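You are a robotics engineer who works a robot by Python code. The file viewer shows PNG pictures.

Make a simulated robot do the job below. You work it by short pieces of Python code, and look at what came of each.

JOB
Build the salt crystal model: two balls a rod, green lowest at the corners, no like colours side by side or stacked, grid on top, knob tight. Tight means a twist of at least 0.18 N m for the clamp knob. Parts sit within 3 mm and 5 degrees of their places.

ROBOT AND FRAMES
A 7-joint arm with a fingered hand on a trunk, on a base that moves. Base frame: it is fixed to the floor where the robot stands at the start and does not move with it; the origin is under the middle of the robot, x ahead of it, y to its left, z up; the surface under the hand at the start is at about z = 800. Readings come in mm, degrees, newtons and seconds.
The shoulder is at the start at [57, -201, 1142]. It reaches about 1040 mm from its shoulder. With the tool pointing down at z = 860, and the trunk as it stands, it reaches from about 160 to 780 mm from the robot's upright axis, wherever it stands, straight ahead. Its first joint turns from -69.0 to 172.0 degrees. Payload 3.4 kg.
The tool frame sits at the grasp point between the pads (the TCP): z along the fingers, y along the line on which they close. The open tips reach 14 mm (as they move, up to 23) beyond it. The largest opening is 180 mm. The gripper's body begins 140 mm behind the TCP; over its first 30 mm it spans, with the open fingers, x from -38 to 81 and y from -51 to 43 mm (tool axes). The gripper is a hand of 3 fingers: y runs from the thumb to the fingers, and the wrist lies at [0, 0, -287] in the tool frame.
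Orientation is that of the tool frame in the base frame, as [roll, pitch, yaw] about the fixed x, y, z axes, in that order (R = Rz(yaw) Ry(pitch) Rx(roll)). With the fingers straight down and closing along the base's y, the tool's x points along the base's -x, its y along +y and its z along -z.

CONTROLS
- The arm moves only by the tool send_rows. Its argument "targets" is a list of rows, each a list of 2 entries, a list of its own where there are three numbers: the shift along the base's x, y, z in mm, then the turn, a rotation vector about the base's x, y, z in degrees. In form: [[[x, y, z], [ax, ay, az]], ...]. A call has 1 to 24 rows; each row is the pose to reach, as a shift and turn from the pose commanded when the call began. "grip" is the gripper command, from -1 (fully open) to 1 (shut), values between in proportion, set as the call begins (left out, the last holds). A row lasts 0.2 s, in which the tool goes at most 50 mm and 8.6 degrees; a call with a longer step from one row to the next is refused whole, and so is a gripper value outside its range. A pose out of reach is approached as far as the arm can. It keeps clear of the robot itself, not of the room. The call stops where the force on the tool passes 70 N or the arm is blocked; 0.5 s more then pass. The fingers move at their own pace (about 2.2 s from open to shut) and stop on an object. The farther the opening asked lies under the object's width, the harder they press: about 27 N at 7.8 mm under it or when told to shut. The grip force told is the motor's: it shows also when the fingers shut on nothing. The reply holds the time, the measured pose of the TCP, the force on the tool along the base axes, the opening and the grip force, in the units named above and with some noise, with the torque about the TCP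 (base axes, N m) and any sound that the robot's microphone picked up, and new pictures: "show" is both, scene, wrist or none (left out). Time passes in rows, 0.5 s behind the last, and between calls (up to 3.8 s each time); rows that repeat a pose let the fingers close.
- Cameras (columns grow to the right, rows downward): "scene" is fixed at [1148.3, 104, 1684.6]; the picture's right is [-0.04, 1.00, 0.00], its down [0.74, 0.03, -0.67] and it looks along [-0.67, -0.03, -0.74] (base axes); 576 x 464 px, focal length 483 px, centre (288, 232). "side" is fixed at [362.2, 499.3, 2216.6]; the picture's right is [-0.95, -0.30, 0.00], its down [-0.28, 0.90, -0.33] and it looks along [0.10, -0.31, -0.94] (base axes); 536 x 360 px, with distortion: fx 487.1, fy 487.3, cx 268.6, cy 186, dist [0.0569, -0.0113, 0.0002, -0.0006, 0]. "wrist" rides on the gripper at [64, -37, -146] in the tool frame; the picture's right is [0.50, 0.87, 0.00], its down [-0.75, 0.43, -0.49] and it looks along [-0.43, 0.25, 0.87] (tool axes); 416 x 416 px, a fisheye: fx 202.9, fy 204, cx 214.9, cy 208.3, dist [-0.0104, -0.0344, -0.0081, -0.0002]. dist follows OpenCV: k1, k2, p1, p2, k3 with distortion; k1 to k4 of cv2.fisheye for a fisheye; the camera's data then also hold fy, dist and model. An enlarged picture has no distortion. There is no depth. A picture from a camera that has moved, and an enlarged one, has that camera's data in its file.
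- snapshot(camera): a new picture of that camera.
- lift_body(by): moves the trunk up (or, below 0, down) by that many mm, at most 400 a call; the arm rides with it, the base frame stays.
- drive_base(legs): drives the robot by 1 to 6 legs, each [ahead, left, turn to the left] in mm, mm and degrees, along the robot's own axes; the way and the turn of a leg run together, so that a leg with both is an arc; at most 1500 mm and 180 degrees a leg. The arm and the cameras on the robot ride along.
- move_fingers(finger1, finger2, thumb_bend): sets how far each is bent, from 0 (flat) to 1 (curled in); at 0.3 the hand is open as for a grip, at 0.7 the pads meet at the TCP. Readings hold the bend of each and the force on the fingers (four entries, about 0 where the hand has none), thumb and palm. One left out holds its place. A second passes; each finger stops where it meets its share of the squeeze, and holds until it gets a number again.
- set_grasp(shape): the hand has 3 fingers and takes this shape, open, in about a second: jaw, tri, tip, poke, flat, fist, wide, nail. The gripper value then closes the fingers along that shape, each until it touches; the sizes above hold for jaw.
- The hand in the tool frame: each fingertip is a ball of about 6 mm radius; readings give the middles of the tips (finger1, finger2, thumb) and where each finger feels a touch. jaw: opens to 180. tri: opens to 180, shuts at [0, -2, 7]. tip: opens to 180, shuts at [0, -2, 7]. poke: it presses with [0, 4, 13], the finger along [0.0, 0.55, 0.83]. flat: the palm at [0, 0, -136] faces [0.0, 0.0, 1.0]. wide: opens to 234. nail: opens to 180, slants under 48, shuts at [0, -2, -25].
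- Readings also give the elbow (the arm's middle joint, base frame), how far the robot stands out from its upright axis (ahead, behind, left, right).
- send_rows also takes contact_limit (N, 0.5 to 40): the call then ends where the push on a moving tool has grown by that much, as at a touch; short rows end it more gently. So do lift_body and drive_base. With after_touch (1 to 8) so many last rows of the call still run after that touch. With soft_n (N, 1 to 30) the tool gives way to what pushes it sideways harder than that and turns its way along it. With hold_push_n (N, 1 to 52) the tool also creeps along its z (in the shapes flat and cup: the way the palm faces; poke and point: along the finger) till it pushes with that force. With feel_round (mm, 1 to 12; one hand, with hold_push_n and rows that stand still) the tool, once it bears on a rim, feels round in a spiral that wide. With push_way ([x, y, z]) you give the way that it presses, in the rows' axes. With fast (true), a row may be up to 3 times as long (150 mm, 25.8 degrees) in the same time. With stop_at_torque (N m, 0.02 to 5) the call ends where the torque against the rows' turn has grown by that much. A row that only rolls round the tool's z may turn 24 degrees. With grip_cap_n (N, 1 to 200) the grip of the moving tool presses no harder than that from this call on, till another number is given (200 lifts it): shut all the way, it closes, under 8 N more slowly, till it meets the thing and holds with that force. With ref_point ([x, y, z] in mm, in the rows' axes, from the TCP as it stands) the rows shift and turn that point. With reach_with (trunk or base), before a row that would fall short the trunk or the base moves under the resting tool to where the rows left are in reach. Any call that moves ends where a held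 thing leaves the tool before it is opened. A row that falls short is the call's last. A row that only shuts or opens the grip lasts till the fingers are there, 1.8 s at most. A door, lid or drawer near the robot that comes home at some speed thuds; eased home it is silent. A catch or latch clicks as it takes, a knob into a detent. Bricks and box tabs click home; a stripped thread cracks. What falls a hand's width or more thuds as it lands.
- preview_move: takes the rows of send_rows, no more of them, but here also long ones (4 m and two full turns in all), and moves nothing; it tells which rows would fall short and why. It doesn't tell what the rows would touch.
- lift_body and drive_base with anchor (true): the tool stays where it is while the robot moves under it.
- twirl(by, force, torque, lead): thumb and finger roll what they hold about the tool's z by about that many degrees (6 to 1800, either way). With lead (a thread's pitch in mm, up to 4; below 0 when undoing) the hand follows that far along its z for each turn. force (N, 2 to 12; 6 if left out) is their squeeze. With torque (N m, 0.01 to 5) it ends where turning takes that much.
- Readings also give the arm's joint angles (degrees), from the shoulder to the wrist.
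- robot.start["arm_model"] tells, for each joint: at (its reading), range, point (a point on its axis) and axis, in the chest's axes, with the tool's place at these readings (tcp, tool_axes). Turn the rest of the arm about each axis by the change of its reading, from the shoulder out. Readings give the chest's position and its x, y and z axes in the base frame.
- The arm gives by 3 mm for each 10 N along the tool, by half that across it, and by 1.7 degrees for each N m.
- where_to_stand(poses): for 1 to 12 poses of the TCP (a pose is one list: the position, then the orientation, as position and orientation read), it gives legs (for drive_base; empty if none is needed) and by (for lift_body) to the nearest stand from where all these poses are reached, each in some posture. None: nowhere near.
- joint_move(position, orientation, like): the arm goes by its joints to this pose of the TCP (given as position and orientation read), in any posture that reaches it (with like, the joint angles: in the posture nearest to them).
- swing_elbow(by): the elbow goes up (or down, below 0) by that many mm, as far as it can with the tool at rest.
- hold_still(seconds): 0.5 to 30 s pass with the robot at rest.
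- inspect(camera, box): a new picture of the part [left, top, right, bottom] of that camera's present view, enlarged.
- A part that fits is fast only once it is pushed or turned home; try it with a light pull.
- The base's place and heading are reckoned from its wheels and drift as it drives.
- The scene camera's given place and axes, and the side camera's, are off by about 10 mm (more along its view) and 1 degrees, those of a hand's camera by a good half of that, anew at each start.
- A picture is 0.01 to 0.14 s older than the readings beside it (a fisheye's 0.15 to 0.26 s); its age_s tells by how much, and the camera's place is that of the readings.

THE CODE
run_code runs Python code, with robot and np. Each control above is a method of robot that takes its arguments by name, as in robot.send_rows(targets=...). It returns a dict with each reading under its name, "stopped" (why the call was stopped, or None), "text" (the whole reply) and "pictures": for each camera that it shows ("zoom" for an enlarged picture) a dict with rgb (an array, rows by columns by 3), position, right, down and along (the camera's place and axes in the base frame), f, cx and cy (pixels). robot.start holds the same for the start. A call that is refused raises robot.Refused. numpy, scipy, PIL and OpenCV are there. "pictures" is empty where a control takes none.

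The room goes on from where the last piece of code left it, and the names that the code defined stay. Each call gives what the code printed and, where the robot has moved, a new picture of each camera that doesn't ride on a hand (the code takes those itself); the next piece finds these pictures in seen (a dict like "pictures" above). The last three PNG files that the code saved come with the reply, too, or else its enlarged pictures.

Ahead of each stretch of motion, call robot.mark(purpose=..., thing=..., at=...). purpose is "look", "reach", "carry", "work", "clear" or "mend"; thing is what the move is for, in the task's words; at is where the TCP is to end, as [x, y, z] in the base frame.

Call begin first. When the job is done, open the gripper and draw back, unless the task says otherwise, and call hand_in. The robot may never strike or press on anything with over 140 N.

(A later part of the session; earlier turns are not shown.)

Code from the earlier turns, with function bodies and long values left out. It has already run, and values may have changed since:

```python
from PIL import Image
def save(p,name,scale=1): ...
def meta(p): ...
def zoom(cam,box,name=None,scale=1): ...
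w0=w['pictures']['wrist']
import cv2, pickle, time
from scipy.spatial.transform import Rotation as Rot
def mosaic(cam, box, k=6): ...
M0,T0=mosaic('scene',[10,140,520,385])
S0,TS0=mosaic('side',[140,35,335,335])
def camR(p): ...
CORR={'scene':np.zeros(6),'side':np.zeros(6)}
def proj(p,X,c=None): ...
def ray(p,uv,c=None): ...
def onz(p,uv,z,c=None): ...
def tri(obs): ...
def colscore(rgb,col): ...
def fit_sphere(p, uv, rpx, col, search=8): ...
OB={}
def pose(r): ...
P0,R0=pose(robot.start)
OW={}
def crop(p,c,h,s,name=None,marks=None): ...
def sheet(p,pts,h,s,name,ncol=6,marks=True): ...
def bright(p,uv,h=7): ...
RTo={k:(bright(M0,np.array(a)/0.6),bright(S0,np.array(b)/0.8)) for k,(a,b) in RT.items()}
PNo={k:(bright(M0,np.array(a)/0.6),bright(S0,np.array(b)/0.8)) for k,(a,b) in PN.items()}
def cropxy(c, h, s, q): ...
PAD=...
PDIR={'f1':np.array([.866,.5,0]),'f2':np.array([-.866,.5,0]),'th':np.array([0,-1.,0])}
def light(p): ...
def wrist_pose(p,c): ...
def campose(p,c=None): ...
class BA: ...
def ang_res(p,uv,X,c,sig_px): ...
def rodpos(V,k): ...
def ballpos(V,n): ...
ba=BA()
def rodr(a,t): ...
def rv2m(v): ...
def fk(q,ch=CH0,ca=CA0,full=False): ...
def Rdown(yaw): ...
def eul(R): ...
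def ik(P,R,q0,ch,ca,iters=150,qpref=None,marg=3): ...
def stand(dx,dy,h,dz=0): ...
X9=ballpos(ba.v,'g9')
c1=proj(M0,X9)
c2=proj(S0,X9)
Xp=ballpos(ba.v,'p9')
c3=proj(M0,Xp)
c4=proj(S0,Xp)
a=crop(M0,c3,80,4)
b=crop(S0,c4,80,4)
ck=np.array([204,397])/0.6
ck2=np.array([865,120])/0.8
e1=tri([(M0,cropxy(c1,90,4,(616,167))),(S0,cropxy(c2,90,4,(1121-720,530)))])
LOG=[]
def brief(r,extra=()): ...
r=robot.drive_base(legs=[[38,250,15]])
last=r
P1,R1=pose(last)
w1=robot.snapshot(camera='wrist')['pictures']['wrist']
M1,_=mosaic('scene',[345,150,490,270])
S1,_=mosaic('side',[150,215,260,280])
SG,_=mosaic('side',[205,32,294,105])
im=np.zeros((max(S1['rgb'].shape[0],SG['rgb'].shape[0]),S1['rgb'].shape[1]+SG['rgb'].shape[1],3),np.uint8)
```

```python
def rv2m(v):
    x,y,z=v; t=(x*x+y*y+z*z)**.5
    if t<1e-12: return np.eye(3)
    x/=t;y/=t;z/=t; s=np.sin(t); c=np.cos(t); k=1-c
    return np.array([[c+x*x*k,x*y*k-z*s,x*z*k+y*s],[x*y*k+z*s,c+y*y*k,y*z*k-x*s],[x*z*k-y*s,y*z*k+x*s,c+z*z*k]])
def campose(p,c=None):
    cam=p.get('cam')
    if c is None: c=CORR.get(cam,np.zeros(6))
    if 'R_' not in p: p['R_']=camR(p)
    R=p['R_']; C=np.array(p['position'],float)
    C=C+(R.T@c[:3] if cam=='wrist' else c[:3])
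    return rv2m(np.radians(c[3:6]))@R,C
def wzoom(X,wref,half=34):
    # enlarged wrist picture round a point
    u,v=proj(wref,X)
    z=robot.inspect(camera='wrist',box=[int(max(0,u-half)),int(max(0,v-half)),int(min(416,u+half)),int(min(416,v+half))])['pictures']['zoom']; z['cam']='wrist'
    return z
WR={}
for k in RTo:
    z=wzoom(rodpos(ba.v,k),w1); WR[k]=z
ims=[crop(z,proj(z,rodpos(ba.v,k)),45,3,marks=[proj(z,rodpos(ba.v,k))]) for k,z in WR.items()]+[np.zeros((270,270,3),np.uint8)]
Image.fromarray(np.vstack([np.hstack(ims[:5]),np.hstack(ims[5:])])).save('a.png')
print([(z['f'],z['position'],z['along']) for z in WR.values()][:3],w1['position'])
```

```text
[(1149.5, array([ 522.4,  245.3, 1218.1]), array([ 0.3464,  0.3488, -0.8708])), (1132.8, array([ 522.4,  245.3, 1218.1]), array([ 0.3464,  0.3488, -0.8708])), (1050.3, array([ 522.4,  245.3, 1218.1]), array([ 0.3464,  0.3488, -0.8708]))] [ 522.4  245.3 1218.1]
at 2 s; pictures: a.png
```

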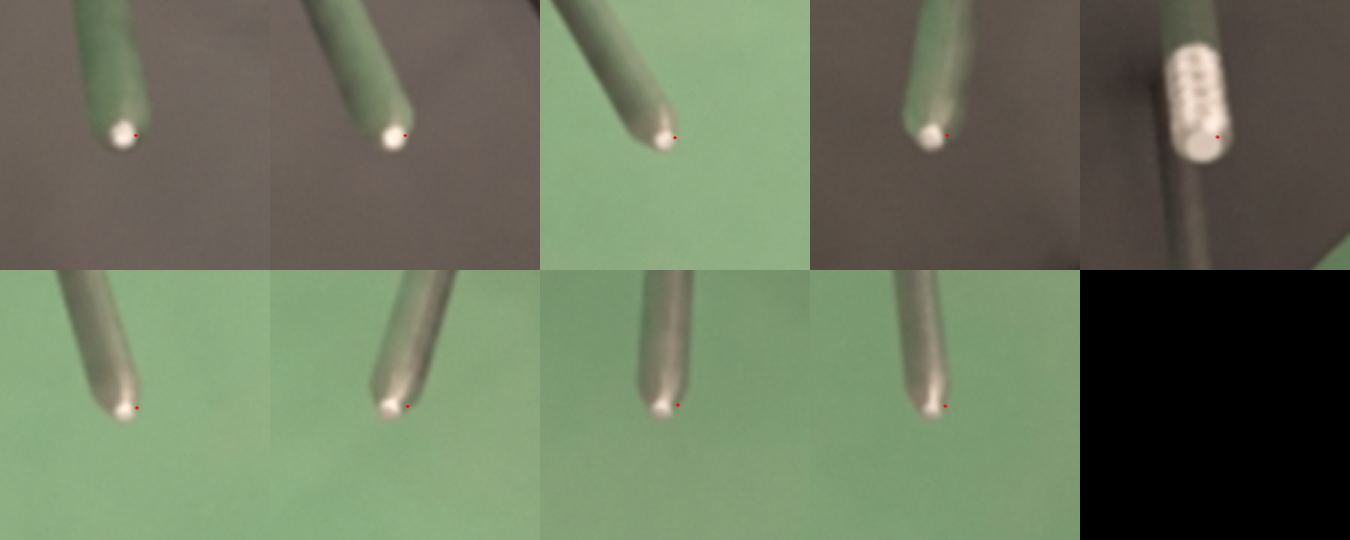

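```python
class BA2:
    def __init__(s): s.v={}; s.pr={}; s.f={}; s.sd={}
    def var(s,n,x,sig=None,mean=None):
        s.v[n]=np.atleast_1d(np.array(x,float))
        if sig is not None: s.pr[n]=(s.v[n].copy() if mean is None else np.array(mean,float),np.broadcast_to(np.array(sig,float),s.v[n].shape))
    def add(s,name,deps,fn): s.f[name]=(deps,fn)
    def solve(s,iters=6,verbose=True):
        names=list(s.v); idx=dict(zip(names,np.cumsum([0]+[len(s.v[n]) for n in names]))); N=sum(len(s.v[n]) for n in names)
        for it in range(iters):
            H=np.eye(N)*1e-8; g=np.zeros(N); cost=0; m=0
            for n,(a,b) in s.pr.items():
                i=np.arange(idx[n],idx[n]+len(a)); H[i,i]+=1/b**2; g[i]+=(s.v[n]-a)/b**2; cost+=(((s.v[n]-a)/b)**2).sum()
            for nm,(deps,fn) in s.f.items():
                r=np.atleast_1d(fn(s.v)); cols=[]; J=[]
                for d in deps:
                    for k in range(len(s.v[d])):
                        o=s.v[d][k]; s.v[d][k]=o+1e-4; J.append((np.atleast_1d(fn(s.v))-r)/1e-4); s.v[d][k]=o; cols.append(idx[d]+k)
                J=np.array(J).T; wgt=1/(1+(r@r/len(r))/6.0) if it>1 or iters<4 else 1/np.sqrt(1+(r@r/len(r))/6.0)
                H[np.ix_(cols,cols)]+=wgt*J.T@J; g[cols]+=wgt*J.T@r; cost+=wgt*r@r; m+=len(r)
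            dx=-np.linalg.solve(H,g)
            for n in names: s.v[n]=s.v[n]+dx[idx[n]:idx[n]+len(s.v[n])]
            if abs(dx).max()<0.01: break
        s.cov=np.linalg.inv(H); s.idx=idx; sd=np.sqrt(np.abs(np.diag(s.cov))); s.sd={n:sd[idx[n]:idx[n]+len(s.v[n])] for n in names}
        for c in ['scene','side','wrist']: CORR[c]=s.v[c].copy()
        if verbose:
            print('cost',round(cost,1),'n',m,'it',it)
            for nm,(deps,fn) in s.f.items():
                e=np.atleast_1d(fn(s.v))
                if abs(e).max()>3.5: print('  big',nm,e.round(1))
    def show(s,*ns):
        for n in ns: print(n,s.v[n].round(2),'+-',s.sd[n].round(2))
B=BA2()
B.var('scene',ba.v['scene'],[10,10,12,.8,.8,.8],np.zeros(6)); B.var('side',ba.v['side'],[10,10,14,.8,.8,.8],np.zeros(6)); B.var('wrist',ba.v['wrist'],[4,4,5,.5,.5,.5],np.zeros(6))
for n in ['zb','zt','zl','zp','rods']+list(OB)+[f'pin{k}' for k in PNo]: B.var(n,ba.v[n])
B.var('pad',[102,0],[2,3]); B.var('odo',[0,0,0],[5,5,0.5])
def zname(n): return {'g4':'zt','p9':'zt','g9':'zl'}.get(n,'zb')
def odo_inv(V,X):  # world point -> frame before the drive
    return rv2m([0,0,-np.radians(V['odo'][2])])@(X-[V['odo'][0],V['odo'][1],0])
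def odo(V,X): return rv2m([0,0,np.radians(V['odo'][2])])@X+[V['odo'][0],V['odo'][1],0]
def shot(name,P,sig=(0.15,0.15,0.15,0.04,0.04,0.04)):
    # small free error of the hand's pose for one picture
    if name not in B.v: B.var(name,np.zeros(6),sig)
    P=np.array(P,float)
    return lambda V,X: P+rv2m(-np.radians(V[name][3:]))@(X-P-V[name][:3])
def obs(name,p,uv,Xf,deps,sig,sh=None,shname=None):
    p=light(p); cam=p['cam']; uv=np.array(uv,float)
    if sh is None: B.add(name,[cam]+deps,lambda V:(proj(p,Xf(V),V[cam])-uv)/sig)
    else: B.add(name,[cam,shname]+deps,lambda V:(proj(p,sh(V,Xf(V)),V[cam])-uv)/sig)
for n,(fa,fb) in OB.items():
    for p,f in [(M0,fa),(S0,fb)]:
        if f[2]>=45: obs(n+p['cam'],p,f[0],lambda V,n=n:ballpos(V,n),[n,zname(n)],0.3 if f[2]>70 else 0.8)
    if n in OW: obs(n+'w0',OW[n][0],OW[n][1][0],lambda V,n=n:odo_inv(V,ballpos(V,n)),[n,zname(n),'odo'],0.45)
for k,(a,b) in RTo.items():
    for p,uv in [(M0,a),(S0,b)]: obs(f'rod{k}'+p['cam'],p,uv,lambda V,k=k:rodpos(V,k),['rods'],0.4)
for k,(a,b) in PNo.items():
    for p,uv in [(M0,a),(S0,b)]: obs(f'pin{k}'+p['cam'],p,uv,lambda V,k=k:np.r_[V[f'pin{k}'],V['zp']],[f'pin{k}','zp'],0.4)
def padpos(V,P,R,n): return P+R@(PDIR[n]*V['pad'][0]+[0,0,V['pad'][1]])
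for p,n,uv in PAD: obs('pad0'+n+p['cam'],p,uv,lambda V,n=n:odo(V,padpos(V,P0,R0,n)),['pad','odo'],2.0)
for p,n,uv in [(M1,'f1',(479.5,170)),(M1,'f2',(746.5,595.5)),(M1,'th',(112,458.5)),(S1,'f1',(548,305)),(S1,'f2',(106.5,292))]:
    obs('pad1'+n+p['cam'],p,uv,lambda V,n=n:padpos(V,P1,R1,n),['pad'],2.0)
sh=shot('s1',P1)
wr={(0,0):(122.5,134.5),(0,1):(393.5-270,137.5),(0,2):(663.5-540,139.5),(1,0):(931-810,137),(1,1):(1203-1080,146),(1,2):(124,411-270),(2,0):(390-270,407-270),(2,1):(662-540,408-270),(2,2):(931-810,409-270)}
for k,z in WR.items():
    obs(f'rod{k}w1',z,cropxy(proj(z,rodpos(ba.v,k)),45,3,wr[k]),lambda V,k=k:rodpos(V,k),['rods'],0.6,sh,'s1')
def wfit(n,X,wref,rr=None,half=32):
    rr=rr or (20 if n[0]=='g' else 13)
    C,_=ray(wref,[200,200]); dist=np.linalg.norm(X-C)
    half=max(half,int(203*rr/dist*1.7))
    z=wzoom(X,wref,half); uv=proj(z,X); d=(X-C)/dist
    e=np.cross(camR(z)[1],d); e/=np.linalg.norm(e)
    rpx=np.linalg.norm(proj(z,X+rr*e)-uv)
    return z,fit_sphere(z,uv,rpx,n[0])
for n in ['g9','p9','p7','g8']:
    z,f=wfit(n,ballpos(ba.v,n),w1); print(n,z['f'],f,proj(z,ballpos(ba.v,n)))
    if f[2]>60: obs(n+'w1',z,f[0],lambda V,n=n:ballpos(V,n),[n,zname(n)],0.5,sh,'s1')
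B.add('pitch',['rods'],lambda V:(V['rods'][3]-60)/0.3)
t0=time.time(); B.solve(); print(time.time()-t0)
B.show('scene','side','wrist','odo','zb','zt','zl','zp','rods','pad','g1','g4','p9','g8','p7')
print('cam in tool',R0.T@(w0['position']-P0),R1.T@(w1['position']-P1)); print((camR(w0)@R0).round(4),(camR(w1)@R1).round(4))
```

```text
g9 471.3 (array([233.40542528, 275.26080961]), np.float64(0.047094768429541224), 82) [235.77150446 277.63495818]
p9 663.2 (array([257.14192856, 261.79599023]), np.float64(0.029488328733113772), 89) [261.7365225  264.45365333]
p7 238.5 (array([332.14630479, 221.69190169]), np.float64(0.028253929548014613), 87) [334.12242227 224.01282159]
g8 227.1 (array([329.70253806, 140.14779059]), np.float64(0.042658148808569885), 91) [332.0024876  143.05708882]
cost 75.3 n 231 it 5
1.324873924255371
scene [ 2.77 -7.1  -3.27  0.73  0.12 -0.8 ] +- [2.42 1.66 3.25 0.04 0.09 0.1 ]
side [ 4.1  -2.08  0.77  0.07 -0.53 -0.25] +- [1.63 1.53 4.94 0.05 0.07 0.13]
wrist [ 0.64 -4.52  0.48  0.05  0.47 -0.2 ] +- [0.51 1.3  2.16 0.06 0.08 0.12]
odo [-0.37  0.33 -0.11] +- [0.93 1.74 0.06]
zb [835.68] +- [2.8]
zt [827.35] +- [2.82]
zl [816.93] +- [2.85]
zp [821.2] +- [2.83]
rods [621.06 378.11   5.73  60.08 950.81 962.19] +- [0.41 0.44 0.13 0.24 2.61 2.6 ]
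pad [100.26  -1.55] +- [0.46 2.47]
g1 [ 447.31 -315.67] +- [1.6  2.54]
g4 [ 714.   -230.28] +- [1.43 2.2 ]
p9 [655.75  97.62] +- [0.72 0.89]
g8 [494.32 -10.71] +- [0.92 1.3 ]
p7 [552.79   1.07] +- [0.84 1.25]
cam in tool [  63.5886515   -37.01059762 -144.98923775] [  63.44059243  -36.95889284 -146.55422707]
[[ 0.502   0.8649 -0.0009]
 [-0.753   0.4365 -0.4924]
 [-0.4255  0.2479  0.8704]] [[ 5.001e-01  8.660e-01  5.000e-04]
 [-7.537e-01  4.356e-01 -4.921e-01]
 [-4.264e-01  2.458e-01  8.705e-01]]
at 2 s; pictures: 103_zoom.png, 104_zoom.png, 105_zoom.png
```

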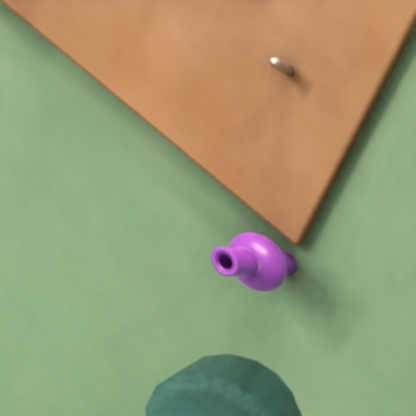

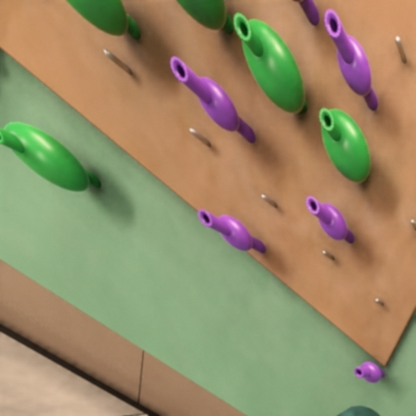

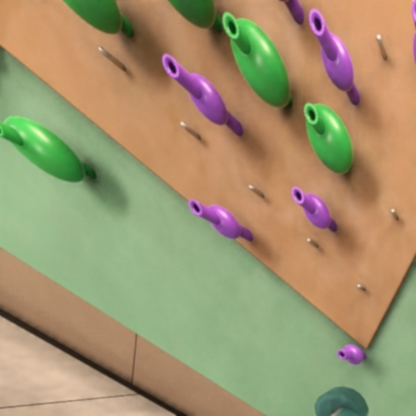

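```python
CMD={'P':P1.copy(),'R':Rdown(15.1)}
def g_of(op): return float(np.clip(1-op/90.0,-1,1))
def rows_for(Ps,Rs):
    return [[[round(float(x),3) for x in (P-CMD['P'])],[round(float(x),4) for x in Rot.from_matrix(R@CMD['R'].T).as_rotvec(degrees=True)]] for P,R in zip(Ps,Rs)]
def send(Ps,Rs=None,**kw):
    global last
    Ps=[np.array(P,float) for P in Ps]
    if Rs is None: Rs=[CMD['R']]*len(Ps)
    r=robot.send_rows(targets=rows_for(Ps,Rs),**kw); last=r
    if r['stopped'] is None: CMD['P']=Ps[-1].copy(); CMD['R']=Rs[-1].copy()
    else: CMD['P']=pose(r)[0]; CMD['stopped']=True
    LOG.append({k:v for k,v in r.items() if k!='pictures'})
    return r
def rounded(way,rad):
    way=[np.array(w,float) for w in way]; pts=[way[0]]
    rad=np.broadcast_to(rad,(max(len(way)-2,1),2)) if np.ndim(rad)<2 else rad
    for i in range(1,len(way)-1):
        a,b,c=way[i-1],way[i],way[i+1]; la,lc=np.linalg.norm(a-b),np.linalg.norm(c-b)
        ra=min(rad[i-1][0],la*(1 if i==1 else .5)); rc=min(rad[i-1][1],lc*(1 if i==len(way)-2 else .5))
        s,e=b+(a-b)/la*ra,b+(c-b)/lc*rc
        pts+=[(1-t)**2*s+2*t*(1-t)*b+t*t*e for t in np.linspace(0,1,25)]
    pts.append(way[-1]); return np.array(pts)
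def timed(pts,vmax=46,a0=12,a1=10,nmin=1):
    s=np.r_[0,np.cumsum(np.linalg.norm(np.diff(pts,axis=0),axis=1))]; L=s[-1]
    for n in range(nmin,80):
        i=np.arange(n); st=np.minimum(vmax,np.minimum(a0*(i+0.7),a1*(n-i-0.4)))
        if st.sum()>=L: break
    u=np.cumsum(st)/st.sum()*L
    return [np.array([np.interp(x,s,pts[:,k]) for k in range(3)]) for x in u]
def turn(R0_,R1_,n,i0=0,i1=0):
    rv=Rot.from_matrix(R1_@R0_.T).as_rotvec(); m=n-i0-i1
    w=np.minimum(1,np.minimum(np.arange(m)+1,m-np.arange(m))/2.0); u=np.r_[np.zeros(i0),np.cumsum(w)/w.sum(),np.ones(i1)]
    return [rv2m(rv*x)@R0_ for x in u]
X=ballpos(B.v,'p9'); print(X)
hover=X+[0,0,62]
pts=rounded([CMD['P'],[X[0],X[1],1010],hover],[(150,70)])
Ps=timed(pts); Rs=turn(CMD['R'],Rdown(10),len(Ps),0,2)
print(np.round(Ps,0)); print(robot.preview_move(targets=rows_for(Ps,Rs))['text'])
robot.mark(purpose='reach',thing='purple ball',at=[float(x) for x in X])
r=send(Ps,Rs,grip=g_of(44),show='wrist'); print(r['text'])
w2=r['pictures']['wrist']; w2['cam']='wrist'; save(w2,'a.png',2.2); print(CMD)
```

```text
[655.74993939  97.62464662 827.34772297]
[[ 577.  290. 1069.]
 [ 584.  273. 1064.]
 [ 596.  244. 1055.]
 [ 611.  206. 1043.]
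 [ 627.  168. 1026.]
 [ 642.  132. 1003.]
 [ 653.  104.  970.]
 [ 656.   98.  936.]
 [ 656.   98.  911.]
 [ 656.   98.  895.]
 [ 656.   98.  889.]]
every row is in reach
fingertips at the last pose, as now bent (base frame): [[565.0, 131.0, 884.0], [728.0, 160.0, 884.0], [671.0, 4.0, 884.0]]
t: 5.9
position: [653.5, 98.1, 890.8]
orientation: [179.8, 0.1, -170.1]
contact_force: [-0.4, 0.6, 0.1]
wrist_torque: [-0.02, -0.01, 0.02]
opening: 42.2
finger_force: 0.1
shape: jaw
bend: [0.61, 0.61, 0.61]
finger forces: [0.0, 0.0, 0.0, 0.0, 0.1, 0.0]
fingertips: [[24.0, 14.1, 6.8], [-23.4, 13.5, 7.0], [-0.3, -27.8, 7.3]]
joint angles: [105.0, 58.0, -95.1, 86.4, -86.3, 91.7, 123.3]
elbow: [412.6, -161.4, 1167.1]
joints allow a turn about the tool's z of: [50.0, -290.0]
trunk travel left (down, up): [-250.0, 292.0]
robot x, y, heading: [4.3, 256.0, 14.6]
stands out: [663.0, 288.0, 267.0, 588.0]
chest position: [45.4, 258.9, 1142.7]
chest axes: [[0.9579, 0.2568, -0.1282], [-0.2583, 0.9661, 0.0052], [0.1252, 0.0281, 0.9917]]
{'P': array([655.74993939,  97.62464662, 889.34772297]), 'R': array([[-0.98480775, -0.17364818,  0.        ],
       [-0.17364818,  0.98480775,  0.        ],
       [ 0.        ,  0.        , -1.        ]])}
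at 6 s; pictures: scene, side, a.png
```

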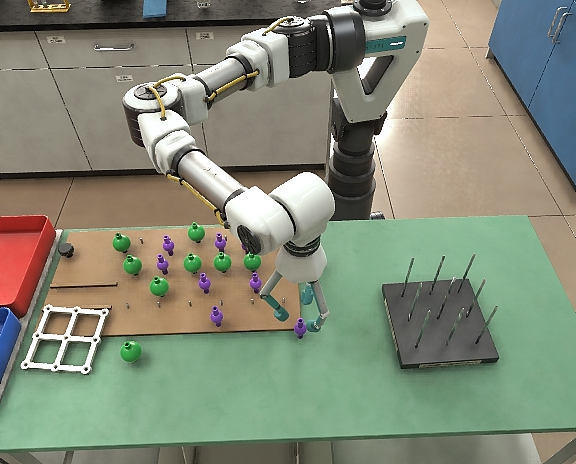

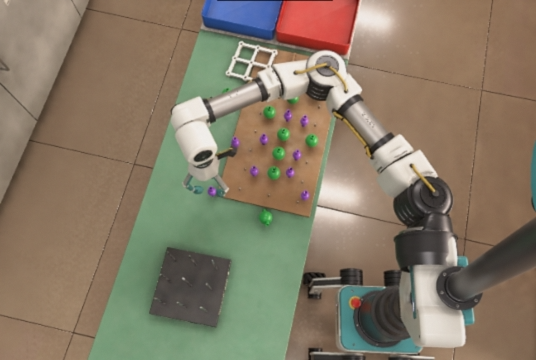

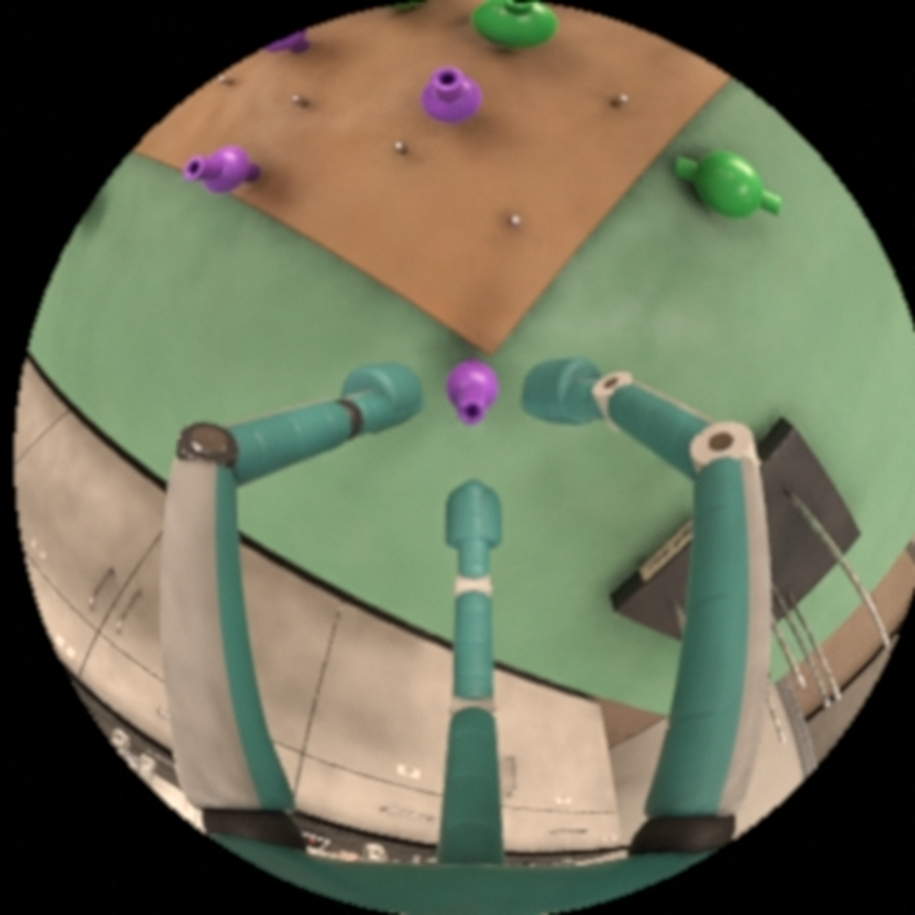

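```python
w2=robot.snapshot(camera='wrist')['pictures']['wrist']; w2['cam']='wrist'
print(meta(w2)); print(meta(r['pictures']['wrist']))
def tool_from_cam(p):
    Rc=np.array([[0.5,0.866,0],[-0.7535,0.435,-0.492],[-0.4262,0.2461,0.8705]]); U,_,Vt=np.linalg.svd(Rc); Rc=U@Vt
    R=camR(p).T@Rc; return np.array(p['position'])-R@np.array([63.8,-36.9,-146.0]),R
for p in [w0,w1,r['pictures']['wrist'],w2]:
    P,R=tool_from_cam(p); print(P.round(2),np.round(eul(R),2))
za=zoom('scene',[250,262,346,339],'a.png',2); za['cam']='scene'
zb=zoom('side',[165,145,254,205],'b.png',2); zb['cam']='side'
zc=zoom('wrist',[145,130,285,270],'c.png',2); zc['cam']='wrist'
```

```text
{'position': array([ 598.9,   50.3, 1036.5]), 'right': array([-0.6426,  0.7662,  0.0021]), 'down': array([0.6674, 0.5584, 0.4927]), 'along': array([ 0.3764,  0.318 , -0.8702]), 'f': 202.9, 'cx': 214.9, 'cy': 208.3, 'fy': 204.0, 'dist': array([-0.0104, -0.0344, -0.0081, -0.0002]), 'model': 'fisheye', 'age_s': 0.161, 'rgb': (416, 416, 3), 'cam': 'wrist'}
{'position': array([ 598.9,   50.3, 1036.5]), 'right': array([-0.6426,  0.7662,  0.0021]), 'down': array([0.6674, 0.5584, 0.4927]), 'along': array([ 0.3764,  0.318 , -0.8702]), 'f': 202.9, 'cx': 214.9, 'cy': 208.3, 'fy': 204.0, 'dist': array([-0.0104, -0.0344, -0.0081, -0.0002]), 'model': 'fisheye', 'age_s': 0.161, 'rgb': (416, 416, 3), 'cam': 'wrist'}
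[ 561.89 -105.84 1071.21] [ 1.7995e+02 -1.1000e-01 -1.7997e+02]
[ 574.2   297.58 1072.05] [ 1.7993e+02 -9.0000e-02 -1.6499e+02]
[655.21  97.99 890.54] [ 1.7988e+02 -3.0000e-02 -1.7001e+02]
[655.21  97.99 890.54] [ 1.7988e+02 -3.0000e-02 -1.7001e+02]
at 6 s; pictures: a.png, b.png, c.png
```

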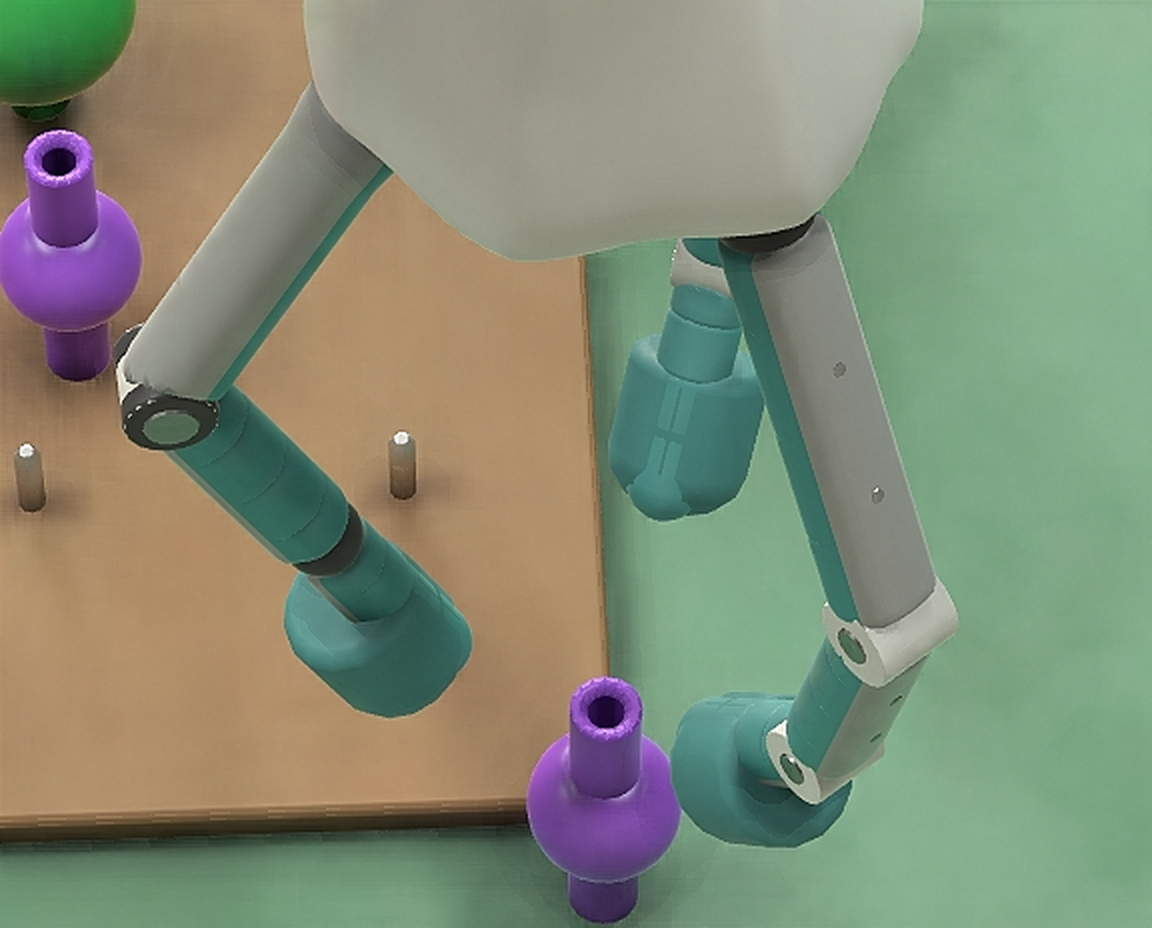

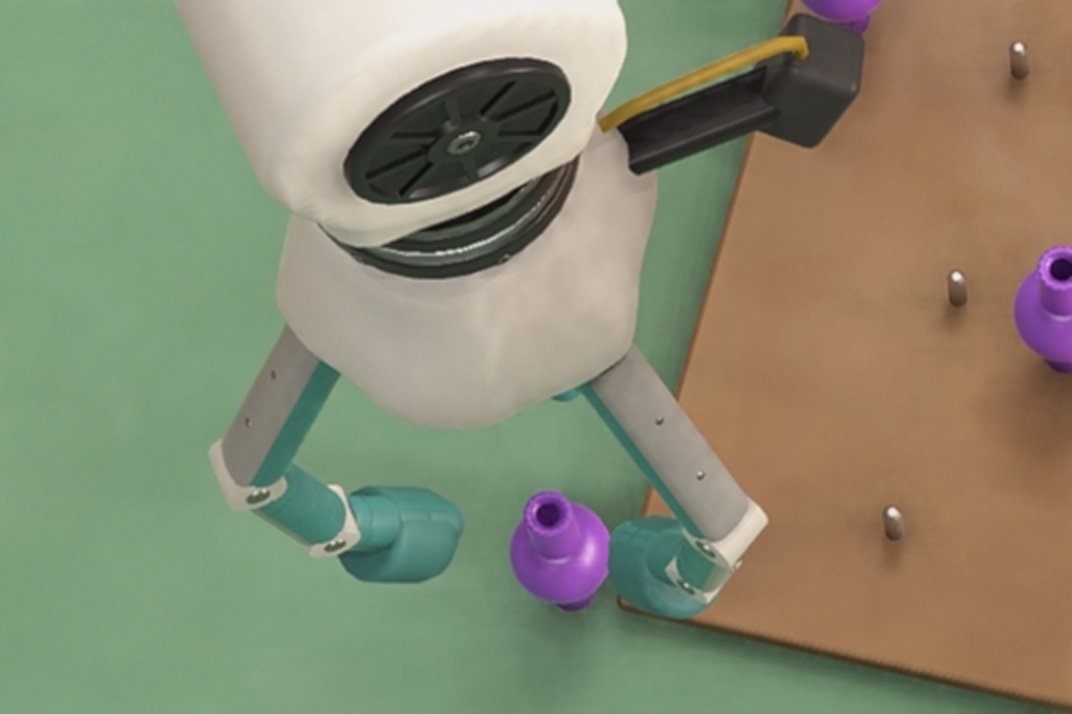

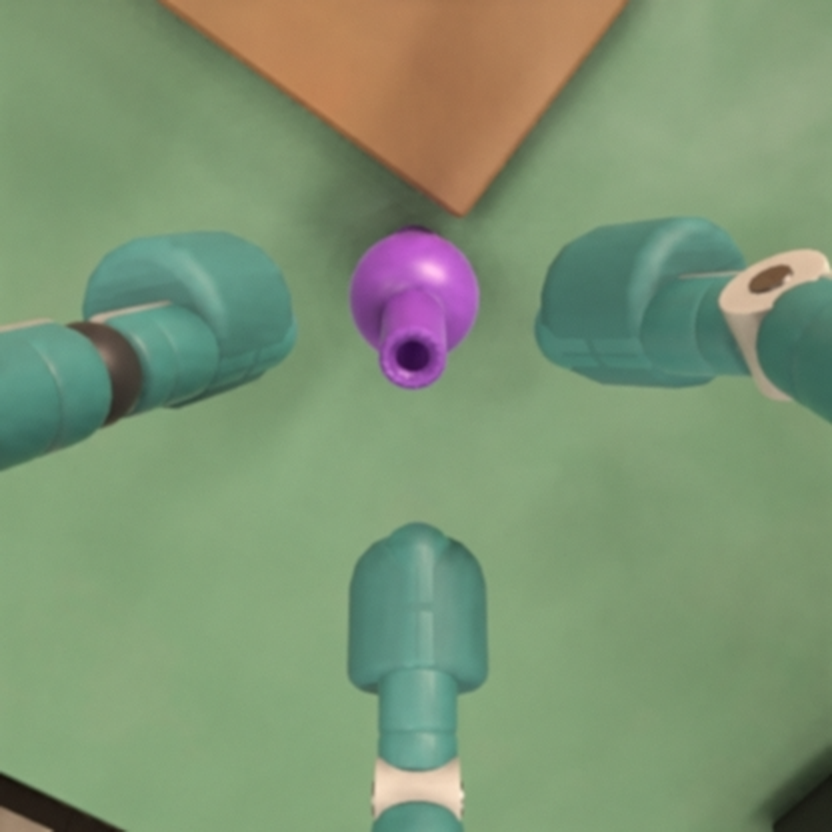

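```python
Pt,Rt=tool_from_cam(w2)
sh=shot('s2',Pt,(0.1,0.1,0.1,0.02,0.02,0.02))
B.pr['s1']=(np.zeros(6),np.array([0.1,0.1,0.1,0.02,0.02,0.02]))
for n in ['p9','p7','p8','g9']:
    z,f=wfit(n,ballpos(B.v,n),w2); print(n,z['f'],f,proj(z,ballpos(B.v,n)))
    if f[2]>60: obs(n+'w2',z,f[0],lambda V,n=n:ballpos(V,n),[n,zname(n)],0.5,sh,'s2')
ims=[]
for k in [(2,5),(2,4),(1,5),(2,3)]:
    X=np.r_[B.v[f'pin{k}'],B.v['zp']]; z=wzoom(X,w2,25); uv=bright(z,proj(z,X),14); print(k,z['f'],uv,proj(z,X))
    ims.append(crop(z,uv,40,3,marks=[uv,proj(z,X)]))
    obs(f'pin{k}w2',z,uv,lambda V,k=k:np.r_[V[f'pin{k}'],V['zp']],[f'pin{k}','zp'],0.8,sh,'s2')
Image.fromarray(np.hstack(ims)).save('a.png')
B.solve(); B.show('scene','side','wrist','odo','zb','zt','zl','zp','rods','pad','g1','g4','p9','g8','p7','s1','s2')
for nm,a,b in [('f2 PIP',(851,644),(259,495)),('f2 DIP',(792,769),(335,545))]:
    X,e=tri([(za,np.array(a)/2-.25),(zb,np.array(b)/2-.25)]); T=Rt.T@(X-Pt); print(nm,T.round(1),'radial',T@PDIR['f2'],e)
print(Rt.T@(ballpos(B.v,'p9')-Pt))
```

```text
p9 1261.7 (array([205.34473048, 217.86506032]), np.float64(0.05870364724747021), 87) [209.01283504 217.9095555 ]
p7 440.6 (array([218.73153893, 277.92308627]), np.float64(0.062392791601721544), 97) [221.17575852 278.72344905]
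p8 248.2 (array([335.7459429 , 304.90751056]), np.float64(0.05435559908853438), 79) [336.93932673 305.51012461]
g9 250.2 (array([ 80.08800641, 322.44945375]), np.float64(0.07634973708639814), 67) [ 80.46322633 323.9134383 ]
(2, 5) 1145.3 [192.6009382  232.49683391] [196.70670285 234.29507938]
(2, 4) 762.6 [231.29925909 257.93235689] [234.70982676 258.41855841]
(1, 5) 222.0 [ 49.7265856  215.00487661] [ 50.7322477  216.03194043]
(2, 3) 231.6 [356.87929438 214.60806277] [358.18125345 214.71339597]
cost 86.5 n 247 it 4
scene [ 3.32 -7.89 -2.29  0.75  0.09 -0.81] +- [0.81 0.94 2.51 0.04 0.06 0.04]
side [ 3.46 -1.77  2.24  0.07 -0.53 -0.28] +- [1.3  1.16 2.81 0.05 0.05 0.06]
wrist [ 1.15 -4.89  0.44  0.09  0.56 -0.23] +- [0.42 1.28 2.14 0.05 0.06 0.06]
odo [-0.67 -0.71 -0.08] +- [0.39 0.47 0.04]
zb [835.18] +- [2.46]
zt [826.96] +- [2.46]
zl [816.4] +- [2.47]
zp [820.69] +- [2.47]
rods [621.14 378.18   5.69  60.16 950.55 961.95] +- [0.34 0.28 0.06 0.07 2.46 2.46]
pad [100.4   -1.46] +- [0.25 2.44]
g1 [ 446.88 -316.5 ] +- [0.69 0.57]
g4 [ 714.   -231.13] +- [0.59 0.49]
p9 [655.85  97.27] +- [0.38 0.29]
g8 [494.08 -11.16] +- [0.46 0.36]
p7 [552.64   0.6 ] +- [0.43 0.34]
s1 [ 0.   -0.08 -0.1  -0.    0.    0.01] +- [0.1  0.1  0.09 0.02 0.02 0.02]
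s2 [-0.02  0.06 -0.06  0.   -0.   -0.01] +- [0.1  0.1  0.1  0.02 0.02 0.02]
f2 PIP [-51.4  29.8 -57.8] radial 59.44735660017664 [3.467226492608876, 3.46722649260887]
f2 DIP [-41.8  24.1  -7.9] radial 48.31234935325647 [3.178650959211296, 3.1786509592113403]
[-0.54173993 -0.94994343 63.58295833]
at 6 s; pictures: a.png
```

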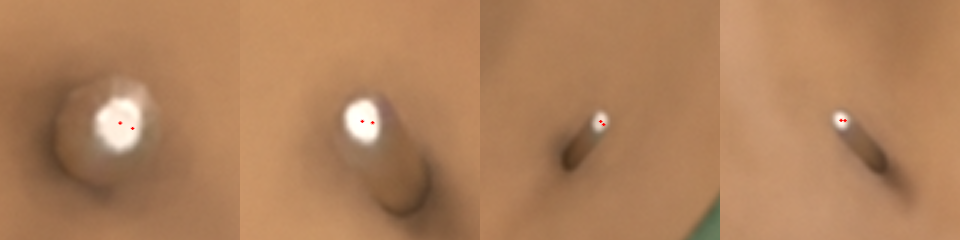

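```python
def sph_outline(p,X,rad,n=60):
    R,C=campose(p); d=X-C; D=np.linalg.norm(d); d=d/D; al=np.arcsin(rad/D)
    e1=np.cross(d,R[1]); e1/=np.linalg.norm(e1); e2=np.cross(d,e1); a=np.linspace(0,2*np.pi,n,endpoint=False)
    return proj(p,C+D*(np.cos(al)*d+np.sin(al)*(np.cos(a)[:,None]*e1+np.sin(a)[:,None]*e2)))
tips=np.array(last['fingertips']); print(tips,np.hypot(tips[:,0],tips[:,1]))
TIP={n:PDIR[n]*27.4+[0,0,7.0] for n in PDIR}
ims=[];ZT={}
for n in PDIR:
    X=Pt+Rt@TIP[n]; z=wzoom(X,w2,30); ZT[n]=z
    ims.append(crop(z,proj(z,X),80,3,marks=sph_outline(z,X,6,30)))
ims2=[crop(za,proj(za,Pt+Rt@TIP[n]),40,6,marks=sph_outline(za,Pt+Rt@TIP[n],6,30)) for n in PDIR]
Image.fromarray(np.vstack([np.hstack(ims),np.hstack(ims2)])).save('a.png')
# finger joints: rays met with the finger's own plane
def onplane(p,uv,n,off):
    C,d=ray(p,uv); C=Rt.T@(C-Pt); d=Rt.T@d[0]; nn=np.cross([0,0,1],PDIR[n]); s=np.sign(C@nn)
    t=(s*off-C@nn)/(d@nn); X=C+t*d; return round(X@PDIR[n],1),round(X[2],1)
print('th PIP',onplane(za,np.array((171,427))/2-.25,'th',9),'th DIP',onplane(za,np.array((327,541))/2-.25,'th',0),'f2 PIP',onplane(za,np.array((851,644))/2-.25,'f2',9),onplane(za,np.array((792,769))/2-.25,'f2',8))
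print('th root',onplane(za,np.array((352,128))/2-.25,'th',0),'pad low',onplane(za,np.array((392,717))/2-.25,'th',0),'pad out',onplane(za,np.array((285,620))/2-.25,'th',0))
```

```text
[[ 24.   14.1   6.8]
 [-23.4  13.5   7. ]
 [ -0.3 -27.8   7.3]] [27.8354091  27.01499584 27.80161866]
th PIP (np.float64(67.6), np.float64(-76.5)) th DIP (np.float64(44.8), np.float64(-26.4)) f2 PIP (np.float64(64.1), np.float64(-75.7)) (np.float64(52.4), np.float64(-24.4))
th root (np.float64(38.1), np.float64(-131.9)) pad low (np.float64(35.8), np.float64(28.2)) pad out (np.float64(52.1), np.float64(-5.2))
at 6 s; pictures: a.png
```

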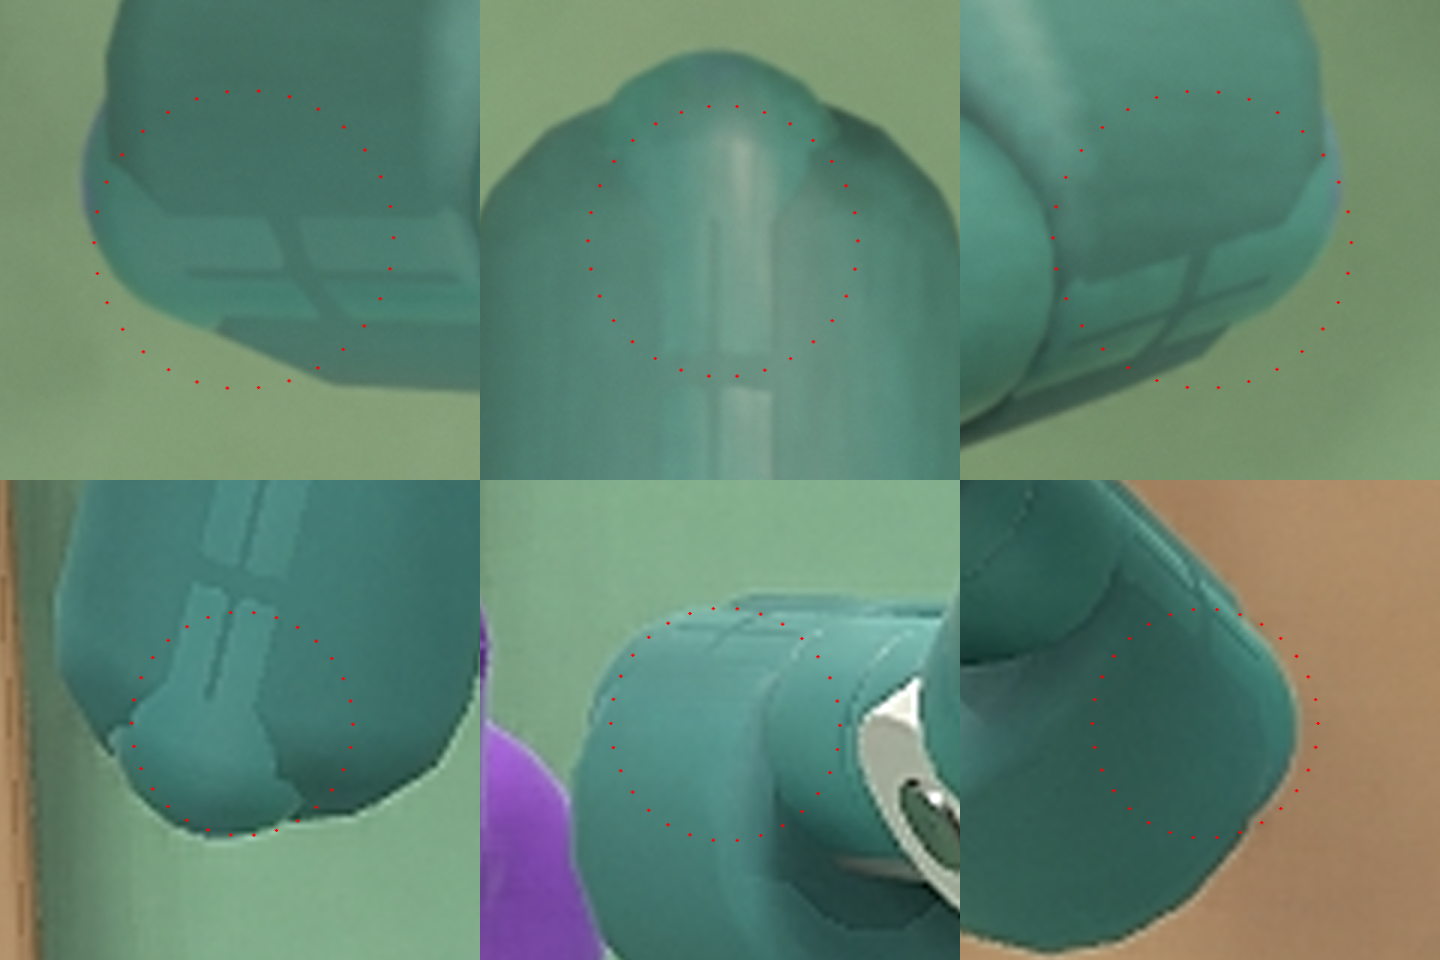

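```python
B.var('tip',[27.4,7.1],[0.3,0.2])
def tippos(V,n): return Pt+Rt@(PDIR[n]*V['tip'][0]+[0,0,V['tip'][1]])
for n,q in [('f1',(232,180)),('f2',(236,184)),('th',(233,185))]:
    z=ZT[n]; obs('tipw'+n,z,cropxy(proj(z,Pt+Rt@TIP[n]),80,3,q),lambda V,n=n,Pt=Pt,Rt=Rt:Pt+Rt@(PDIR[n]*V['tip'][0]+[0,0,V['tip'][1]]),['tip'],1.5)
for n,q in [('f1',(220,244)),('th',(224,243))]:
    obs('tips'+n,za,cropxy(proj(za,Pt+Rt@TIP[n]),40,6,q),lambda V,n=n,Pt=Pt,Rt=Rt:Pt+Rt@(PDIR[n]*V['tip'][0]+[0,0,V['tip'][1]]),['tip'],0.8)
# use the steadier poses for the open pads as well
P0,R0=tool_from_cam(w0); P1,R1=tool_from_cam(w1)
B.solve(); B.show('scene','side','wrist','odo','zb','zt','zl','zp','rods','pad','tip','g1','g4','p9','g8','p7','s1','s2')
print(Rt.T@(ballpos(B.v,'p9')-Pt))
```

```text
cost 103.6 n 257 it 5
scene [ 4.5  -6.75 -0.3   0.74  0.1  -0.75] +- [0.7  0.87 0.7  0.04 0.06 0.04]
side [ 2.96 -1.68  4.65  0.09 -0.45 -0.23] +- [1.28 1.16 1.49 0.05 0.05 0.06]
wrist [ 1.38 -2.5  -0.48  0.06  0.53 -0.17] +- [0.2  0.21 0.41 0.05 0.05 0.05]
odo [-0.48 -0.56 -0.08] +- [0.35 0.47 0.04]
zb [837.13] +- [0.36]
zt [828.9] +- [0.36]
zl [818.39] +- [0.42]
zp [822.65] +- [0.37]
rods [621.81 379.33   5.76  60.17 952.55 963.95] +- [0.23 0.2  0.06 0.06 0.36 0.41]
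pad [100.62  -3.15] +- [0.27 0.53]
tip [27.49  7.11] +- [0.11 0.2 ]
g1 [ 448.42 -315.51] +- [0.49 0.44]
g4 [ 715.45 -229.88] +- [0.37 0.33]
p9 [656.88  98.44] +- [0.15 0.14]
g8 [495.23 -10.17] +- [0.26 0.25]
p7 [553.78   1.65] +- [0.22 0.21]
s1 [-0.03 -0.14 -0.11 -0.01  0.    0.01] +- [0.1  0.09 0.09 0.02 0.02 0.02]
s2 [ 0.03  0.05 -0.07  0.   -0.   -0.01] +- [0.1  0.09 0.09 0.02 0.02 0.02]
[-1.75809035e+00  2.84332264e-02  6.16462778e+01]
at 6 s; pictures: none, as the robot has not moved
```

```python
def sync(r=None):
    global WP
    p=(r['pictures']['wrist'] if r is not None and 'wrist' in r['pictures'] else robot.snapshot(camera='wrist')['pictures']['wrist']); p['cam']='wrist'; WP=p
    P,R=tool_from_cam(p); e=P-CMD['P']; er=Rot.from_matrix(R@CMD['R'].T).as_rotvec(degrees=True)
    CMD['P'],CMD['R']=P,R
    return e,er
print(sync())
def line(A,Bp,vmax=46,a0=12,a1=10,nmin=1): return timed(np.array([A,Bp],float),vmax,a0,a1,nmin)
X=ballpos(B.v,'p9'); G=X+[0,0,6]
Ps=timed(rounded([CMD['P'],[G[0],G[1],G[2]+35],G],[(8,8)]),30,12,7)
r=send(Ps,turn(CMD['R'],Rdown(10),len(Ps)),show='wrist'); brief(r); print(sync(r))
z,f=wfit('p9',X,WP); save(z,'a.png',2)
C,d=ray(z,f[0]); Xm=C+d[0]*((X[2]-C[2])/d[0][2]); print('seen',Xm,'dist by size',13/np.sin(f[1]),np.linalg.norm(Xm-C),'in tool',CMD['R'].T@(Xm-CMD['P']))
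```

```text
(array([-0.54023718,  0.36572556,  1.19716119]), array([ 0.1124505 ,  0.04924615, -0.01452346]))
t=7.5 | position=[655.8, 99.8, 834.4] | orientation=[179.8, 0.0, -170.1] | contact_force=[0.9, -0.2, 0.7] | wrist_torque=[0.04, 0.0, 0.0] | opening=42.2 | finger_force=0.1 | joint angles=[101.5, 57.9, -98.2, 86.3, -87.7, 85.5, 123.2] | stopped= None
(array([-1.21096605, -0.36875442,  0.01726087]), array([ 0.04330954, -0.08036291, -0.05371117]))
seen [655.61276502  98.40348995 828.89791758] dist by size 168.71344721659142 169.35936249899393 in tool [0.01107642 0.33035691 6.01741745]
at 8 s; pictures: scene, side, a.png
```

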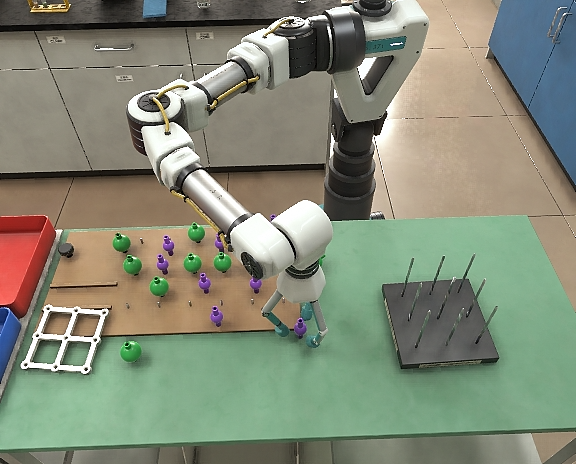

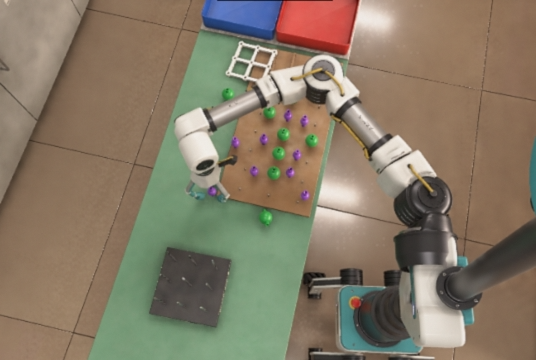

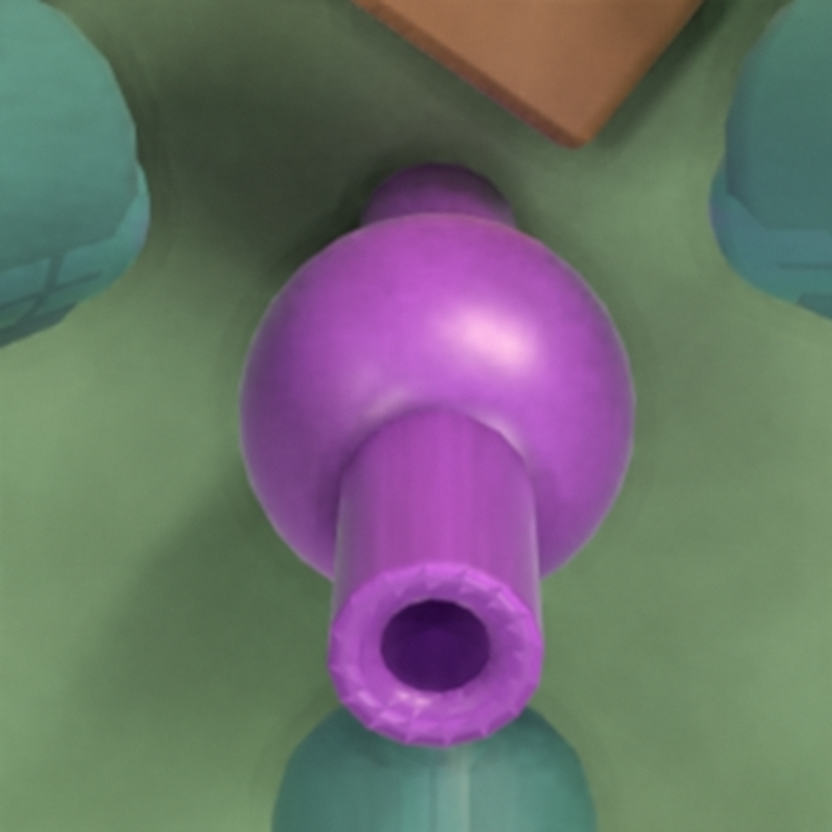

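```python
for i in range(2):
    p=robot.snapshot(camera='wrist')['pictures']['wrist']; p['cam']='wrist'; P,R=tool_from_cam(p)
    z,f=wfit('p9',X,p); C,d=ray(z,f[0]); Xm=C+d[0]*((X[2]-C[2])/d[0][2]); print(P.round(2),np.round(eul(R),2),z['position'],p['age_s'],'seen',Xm.round(2),'in tool',(R.T@(Xm-P)).round(2))
zs=zoom('scene',[250,275,346,352],'a.png',2); zs['cam']='scene'
ims2=[crop(zs,proj(zs,P+R@TIP[n]),40,6,marks=sph_outline(zs,P+R@TIP[n],6,30)) for n in PDIR]
Image.fromarray(np.hstack(ims2)).save('b.png')
```

```text
[655.67  98.08 834.92] [ 1.7997e+02  9.0000e-02 -1.7005e+02] [599.   50.6 980.8] 0.169 seen [655.61  98.4  828.9 ] in tool [0.01 0.33 6.02]
[655.67  98.08 834.92] [ 1.7997e+02  9.0000e-02 -1.7005e+02] [599.   50.6 980.8] 0.169 seen [655.61  98.41 828.9 ] in tool [0.02 0.34 6.02]
at 8 s; pictures: a.png, b.png
```

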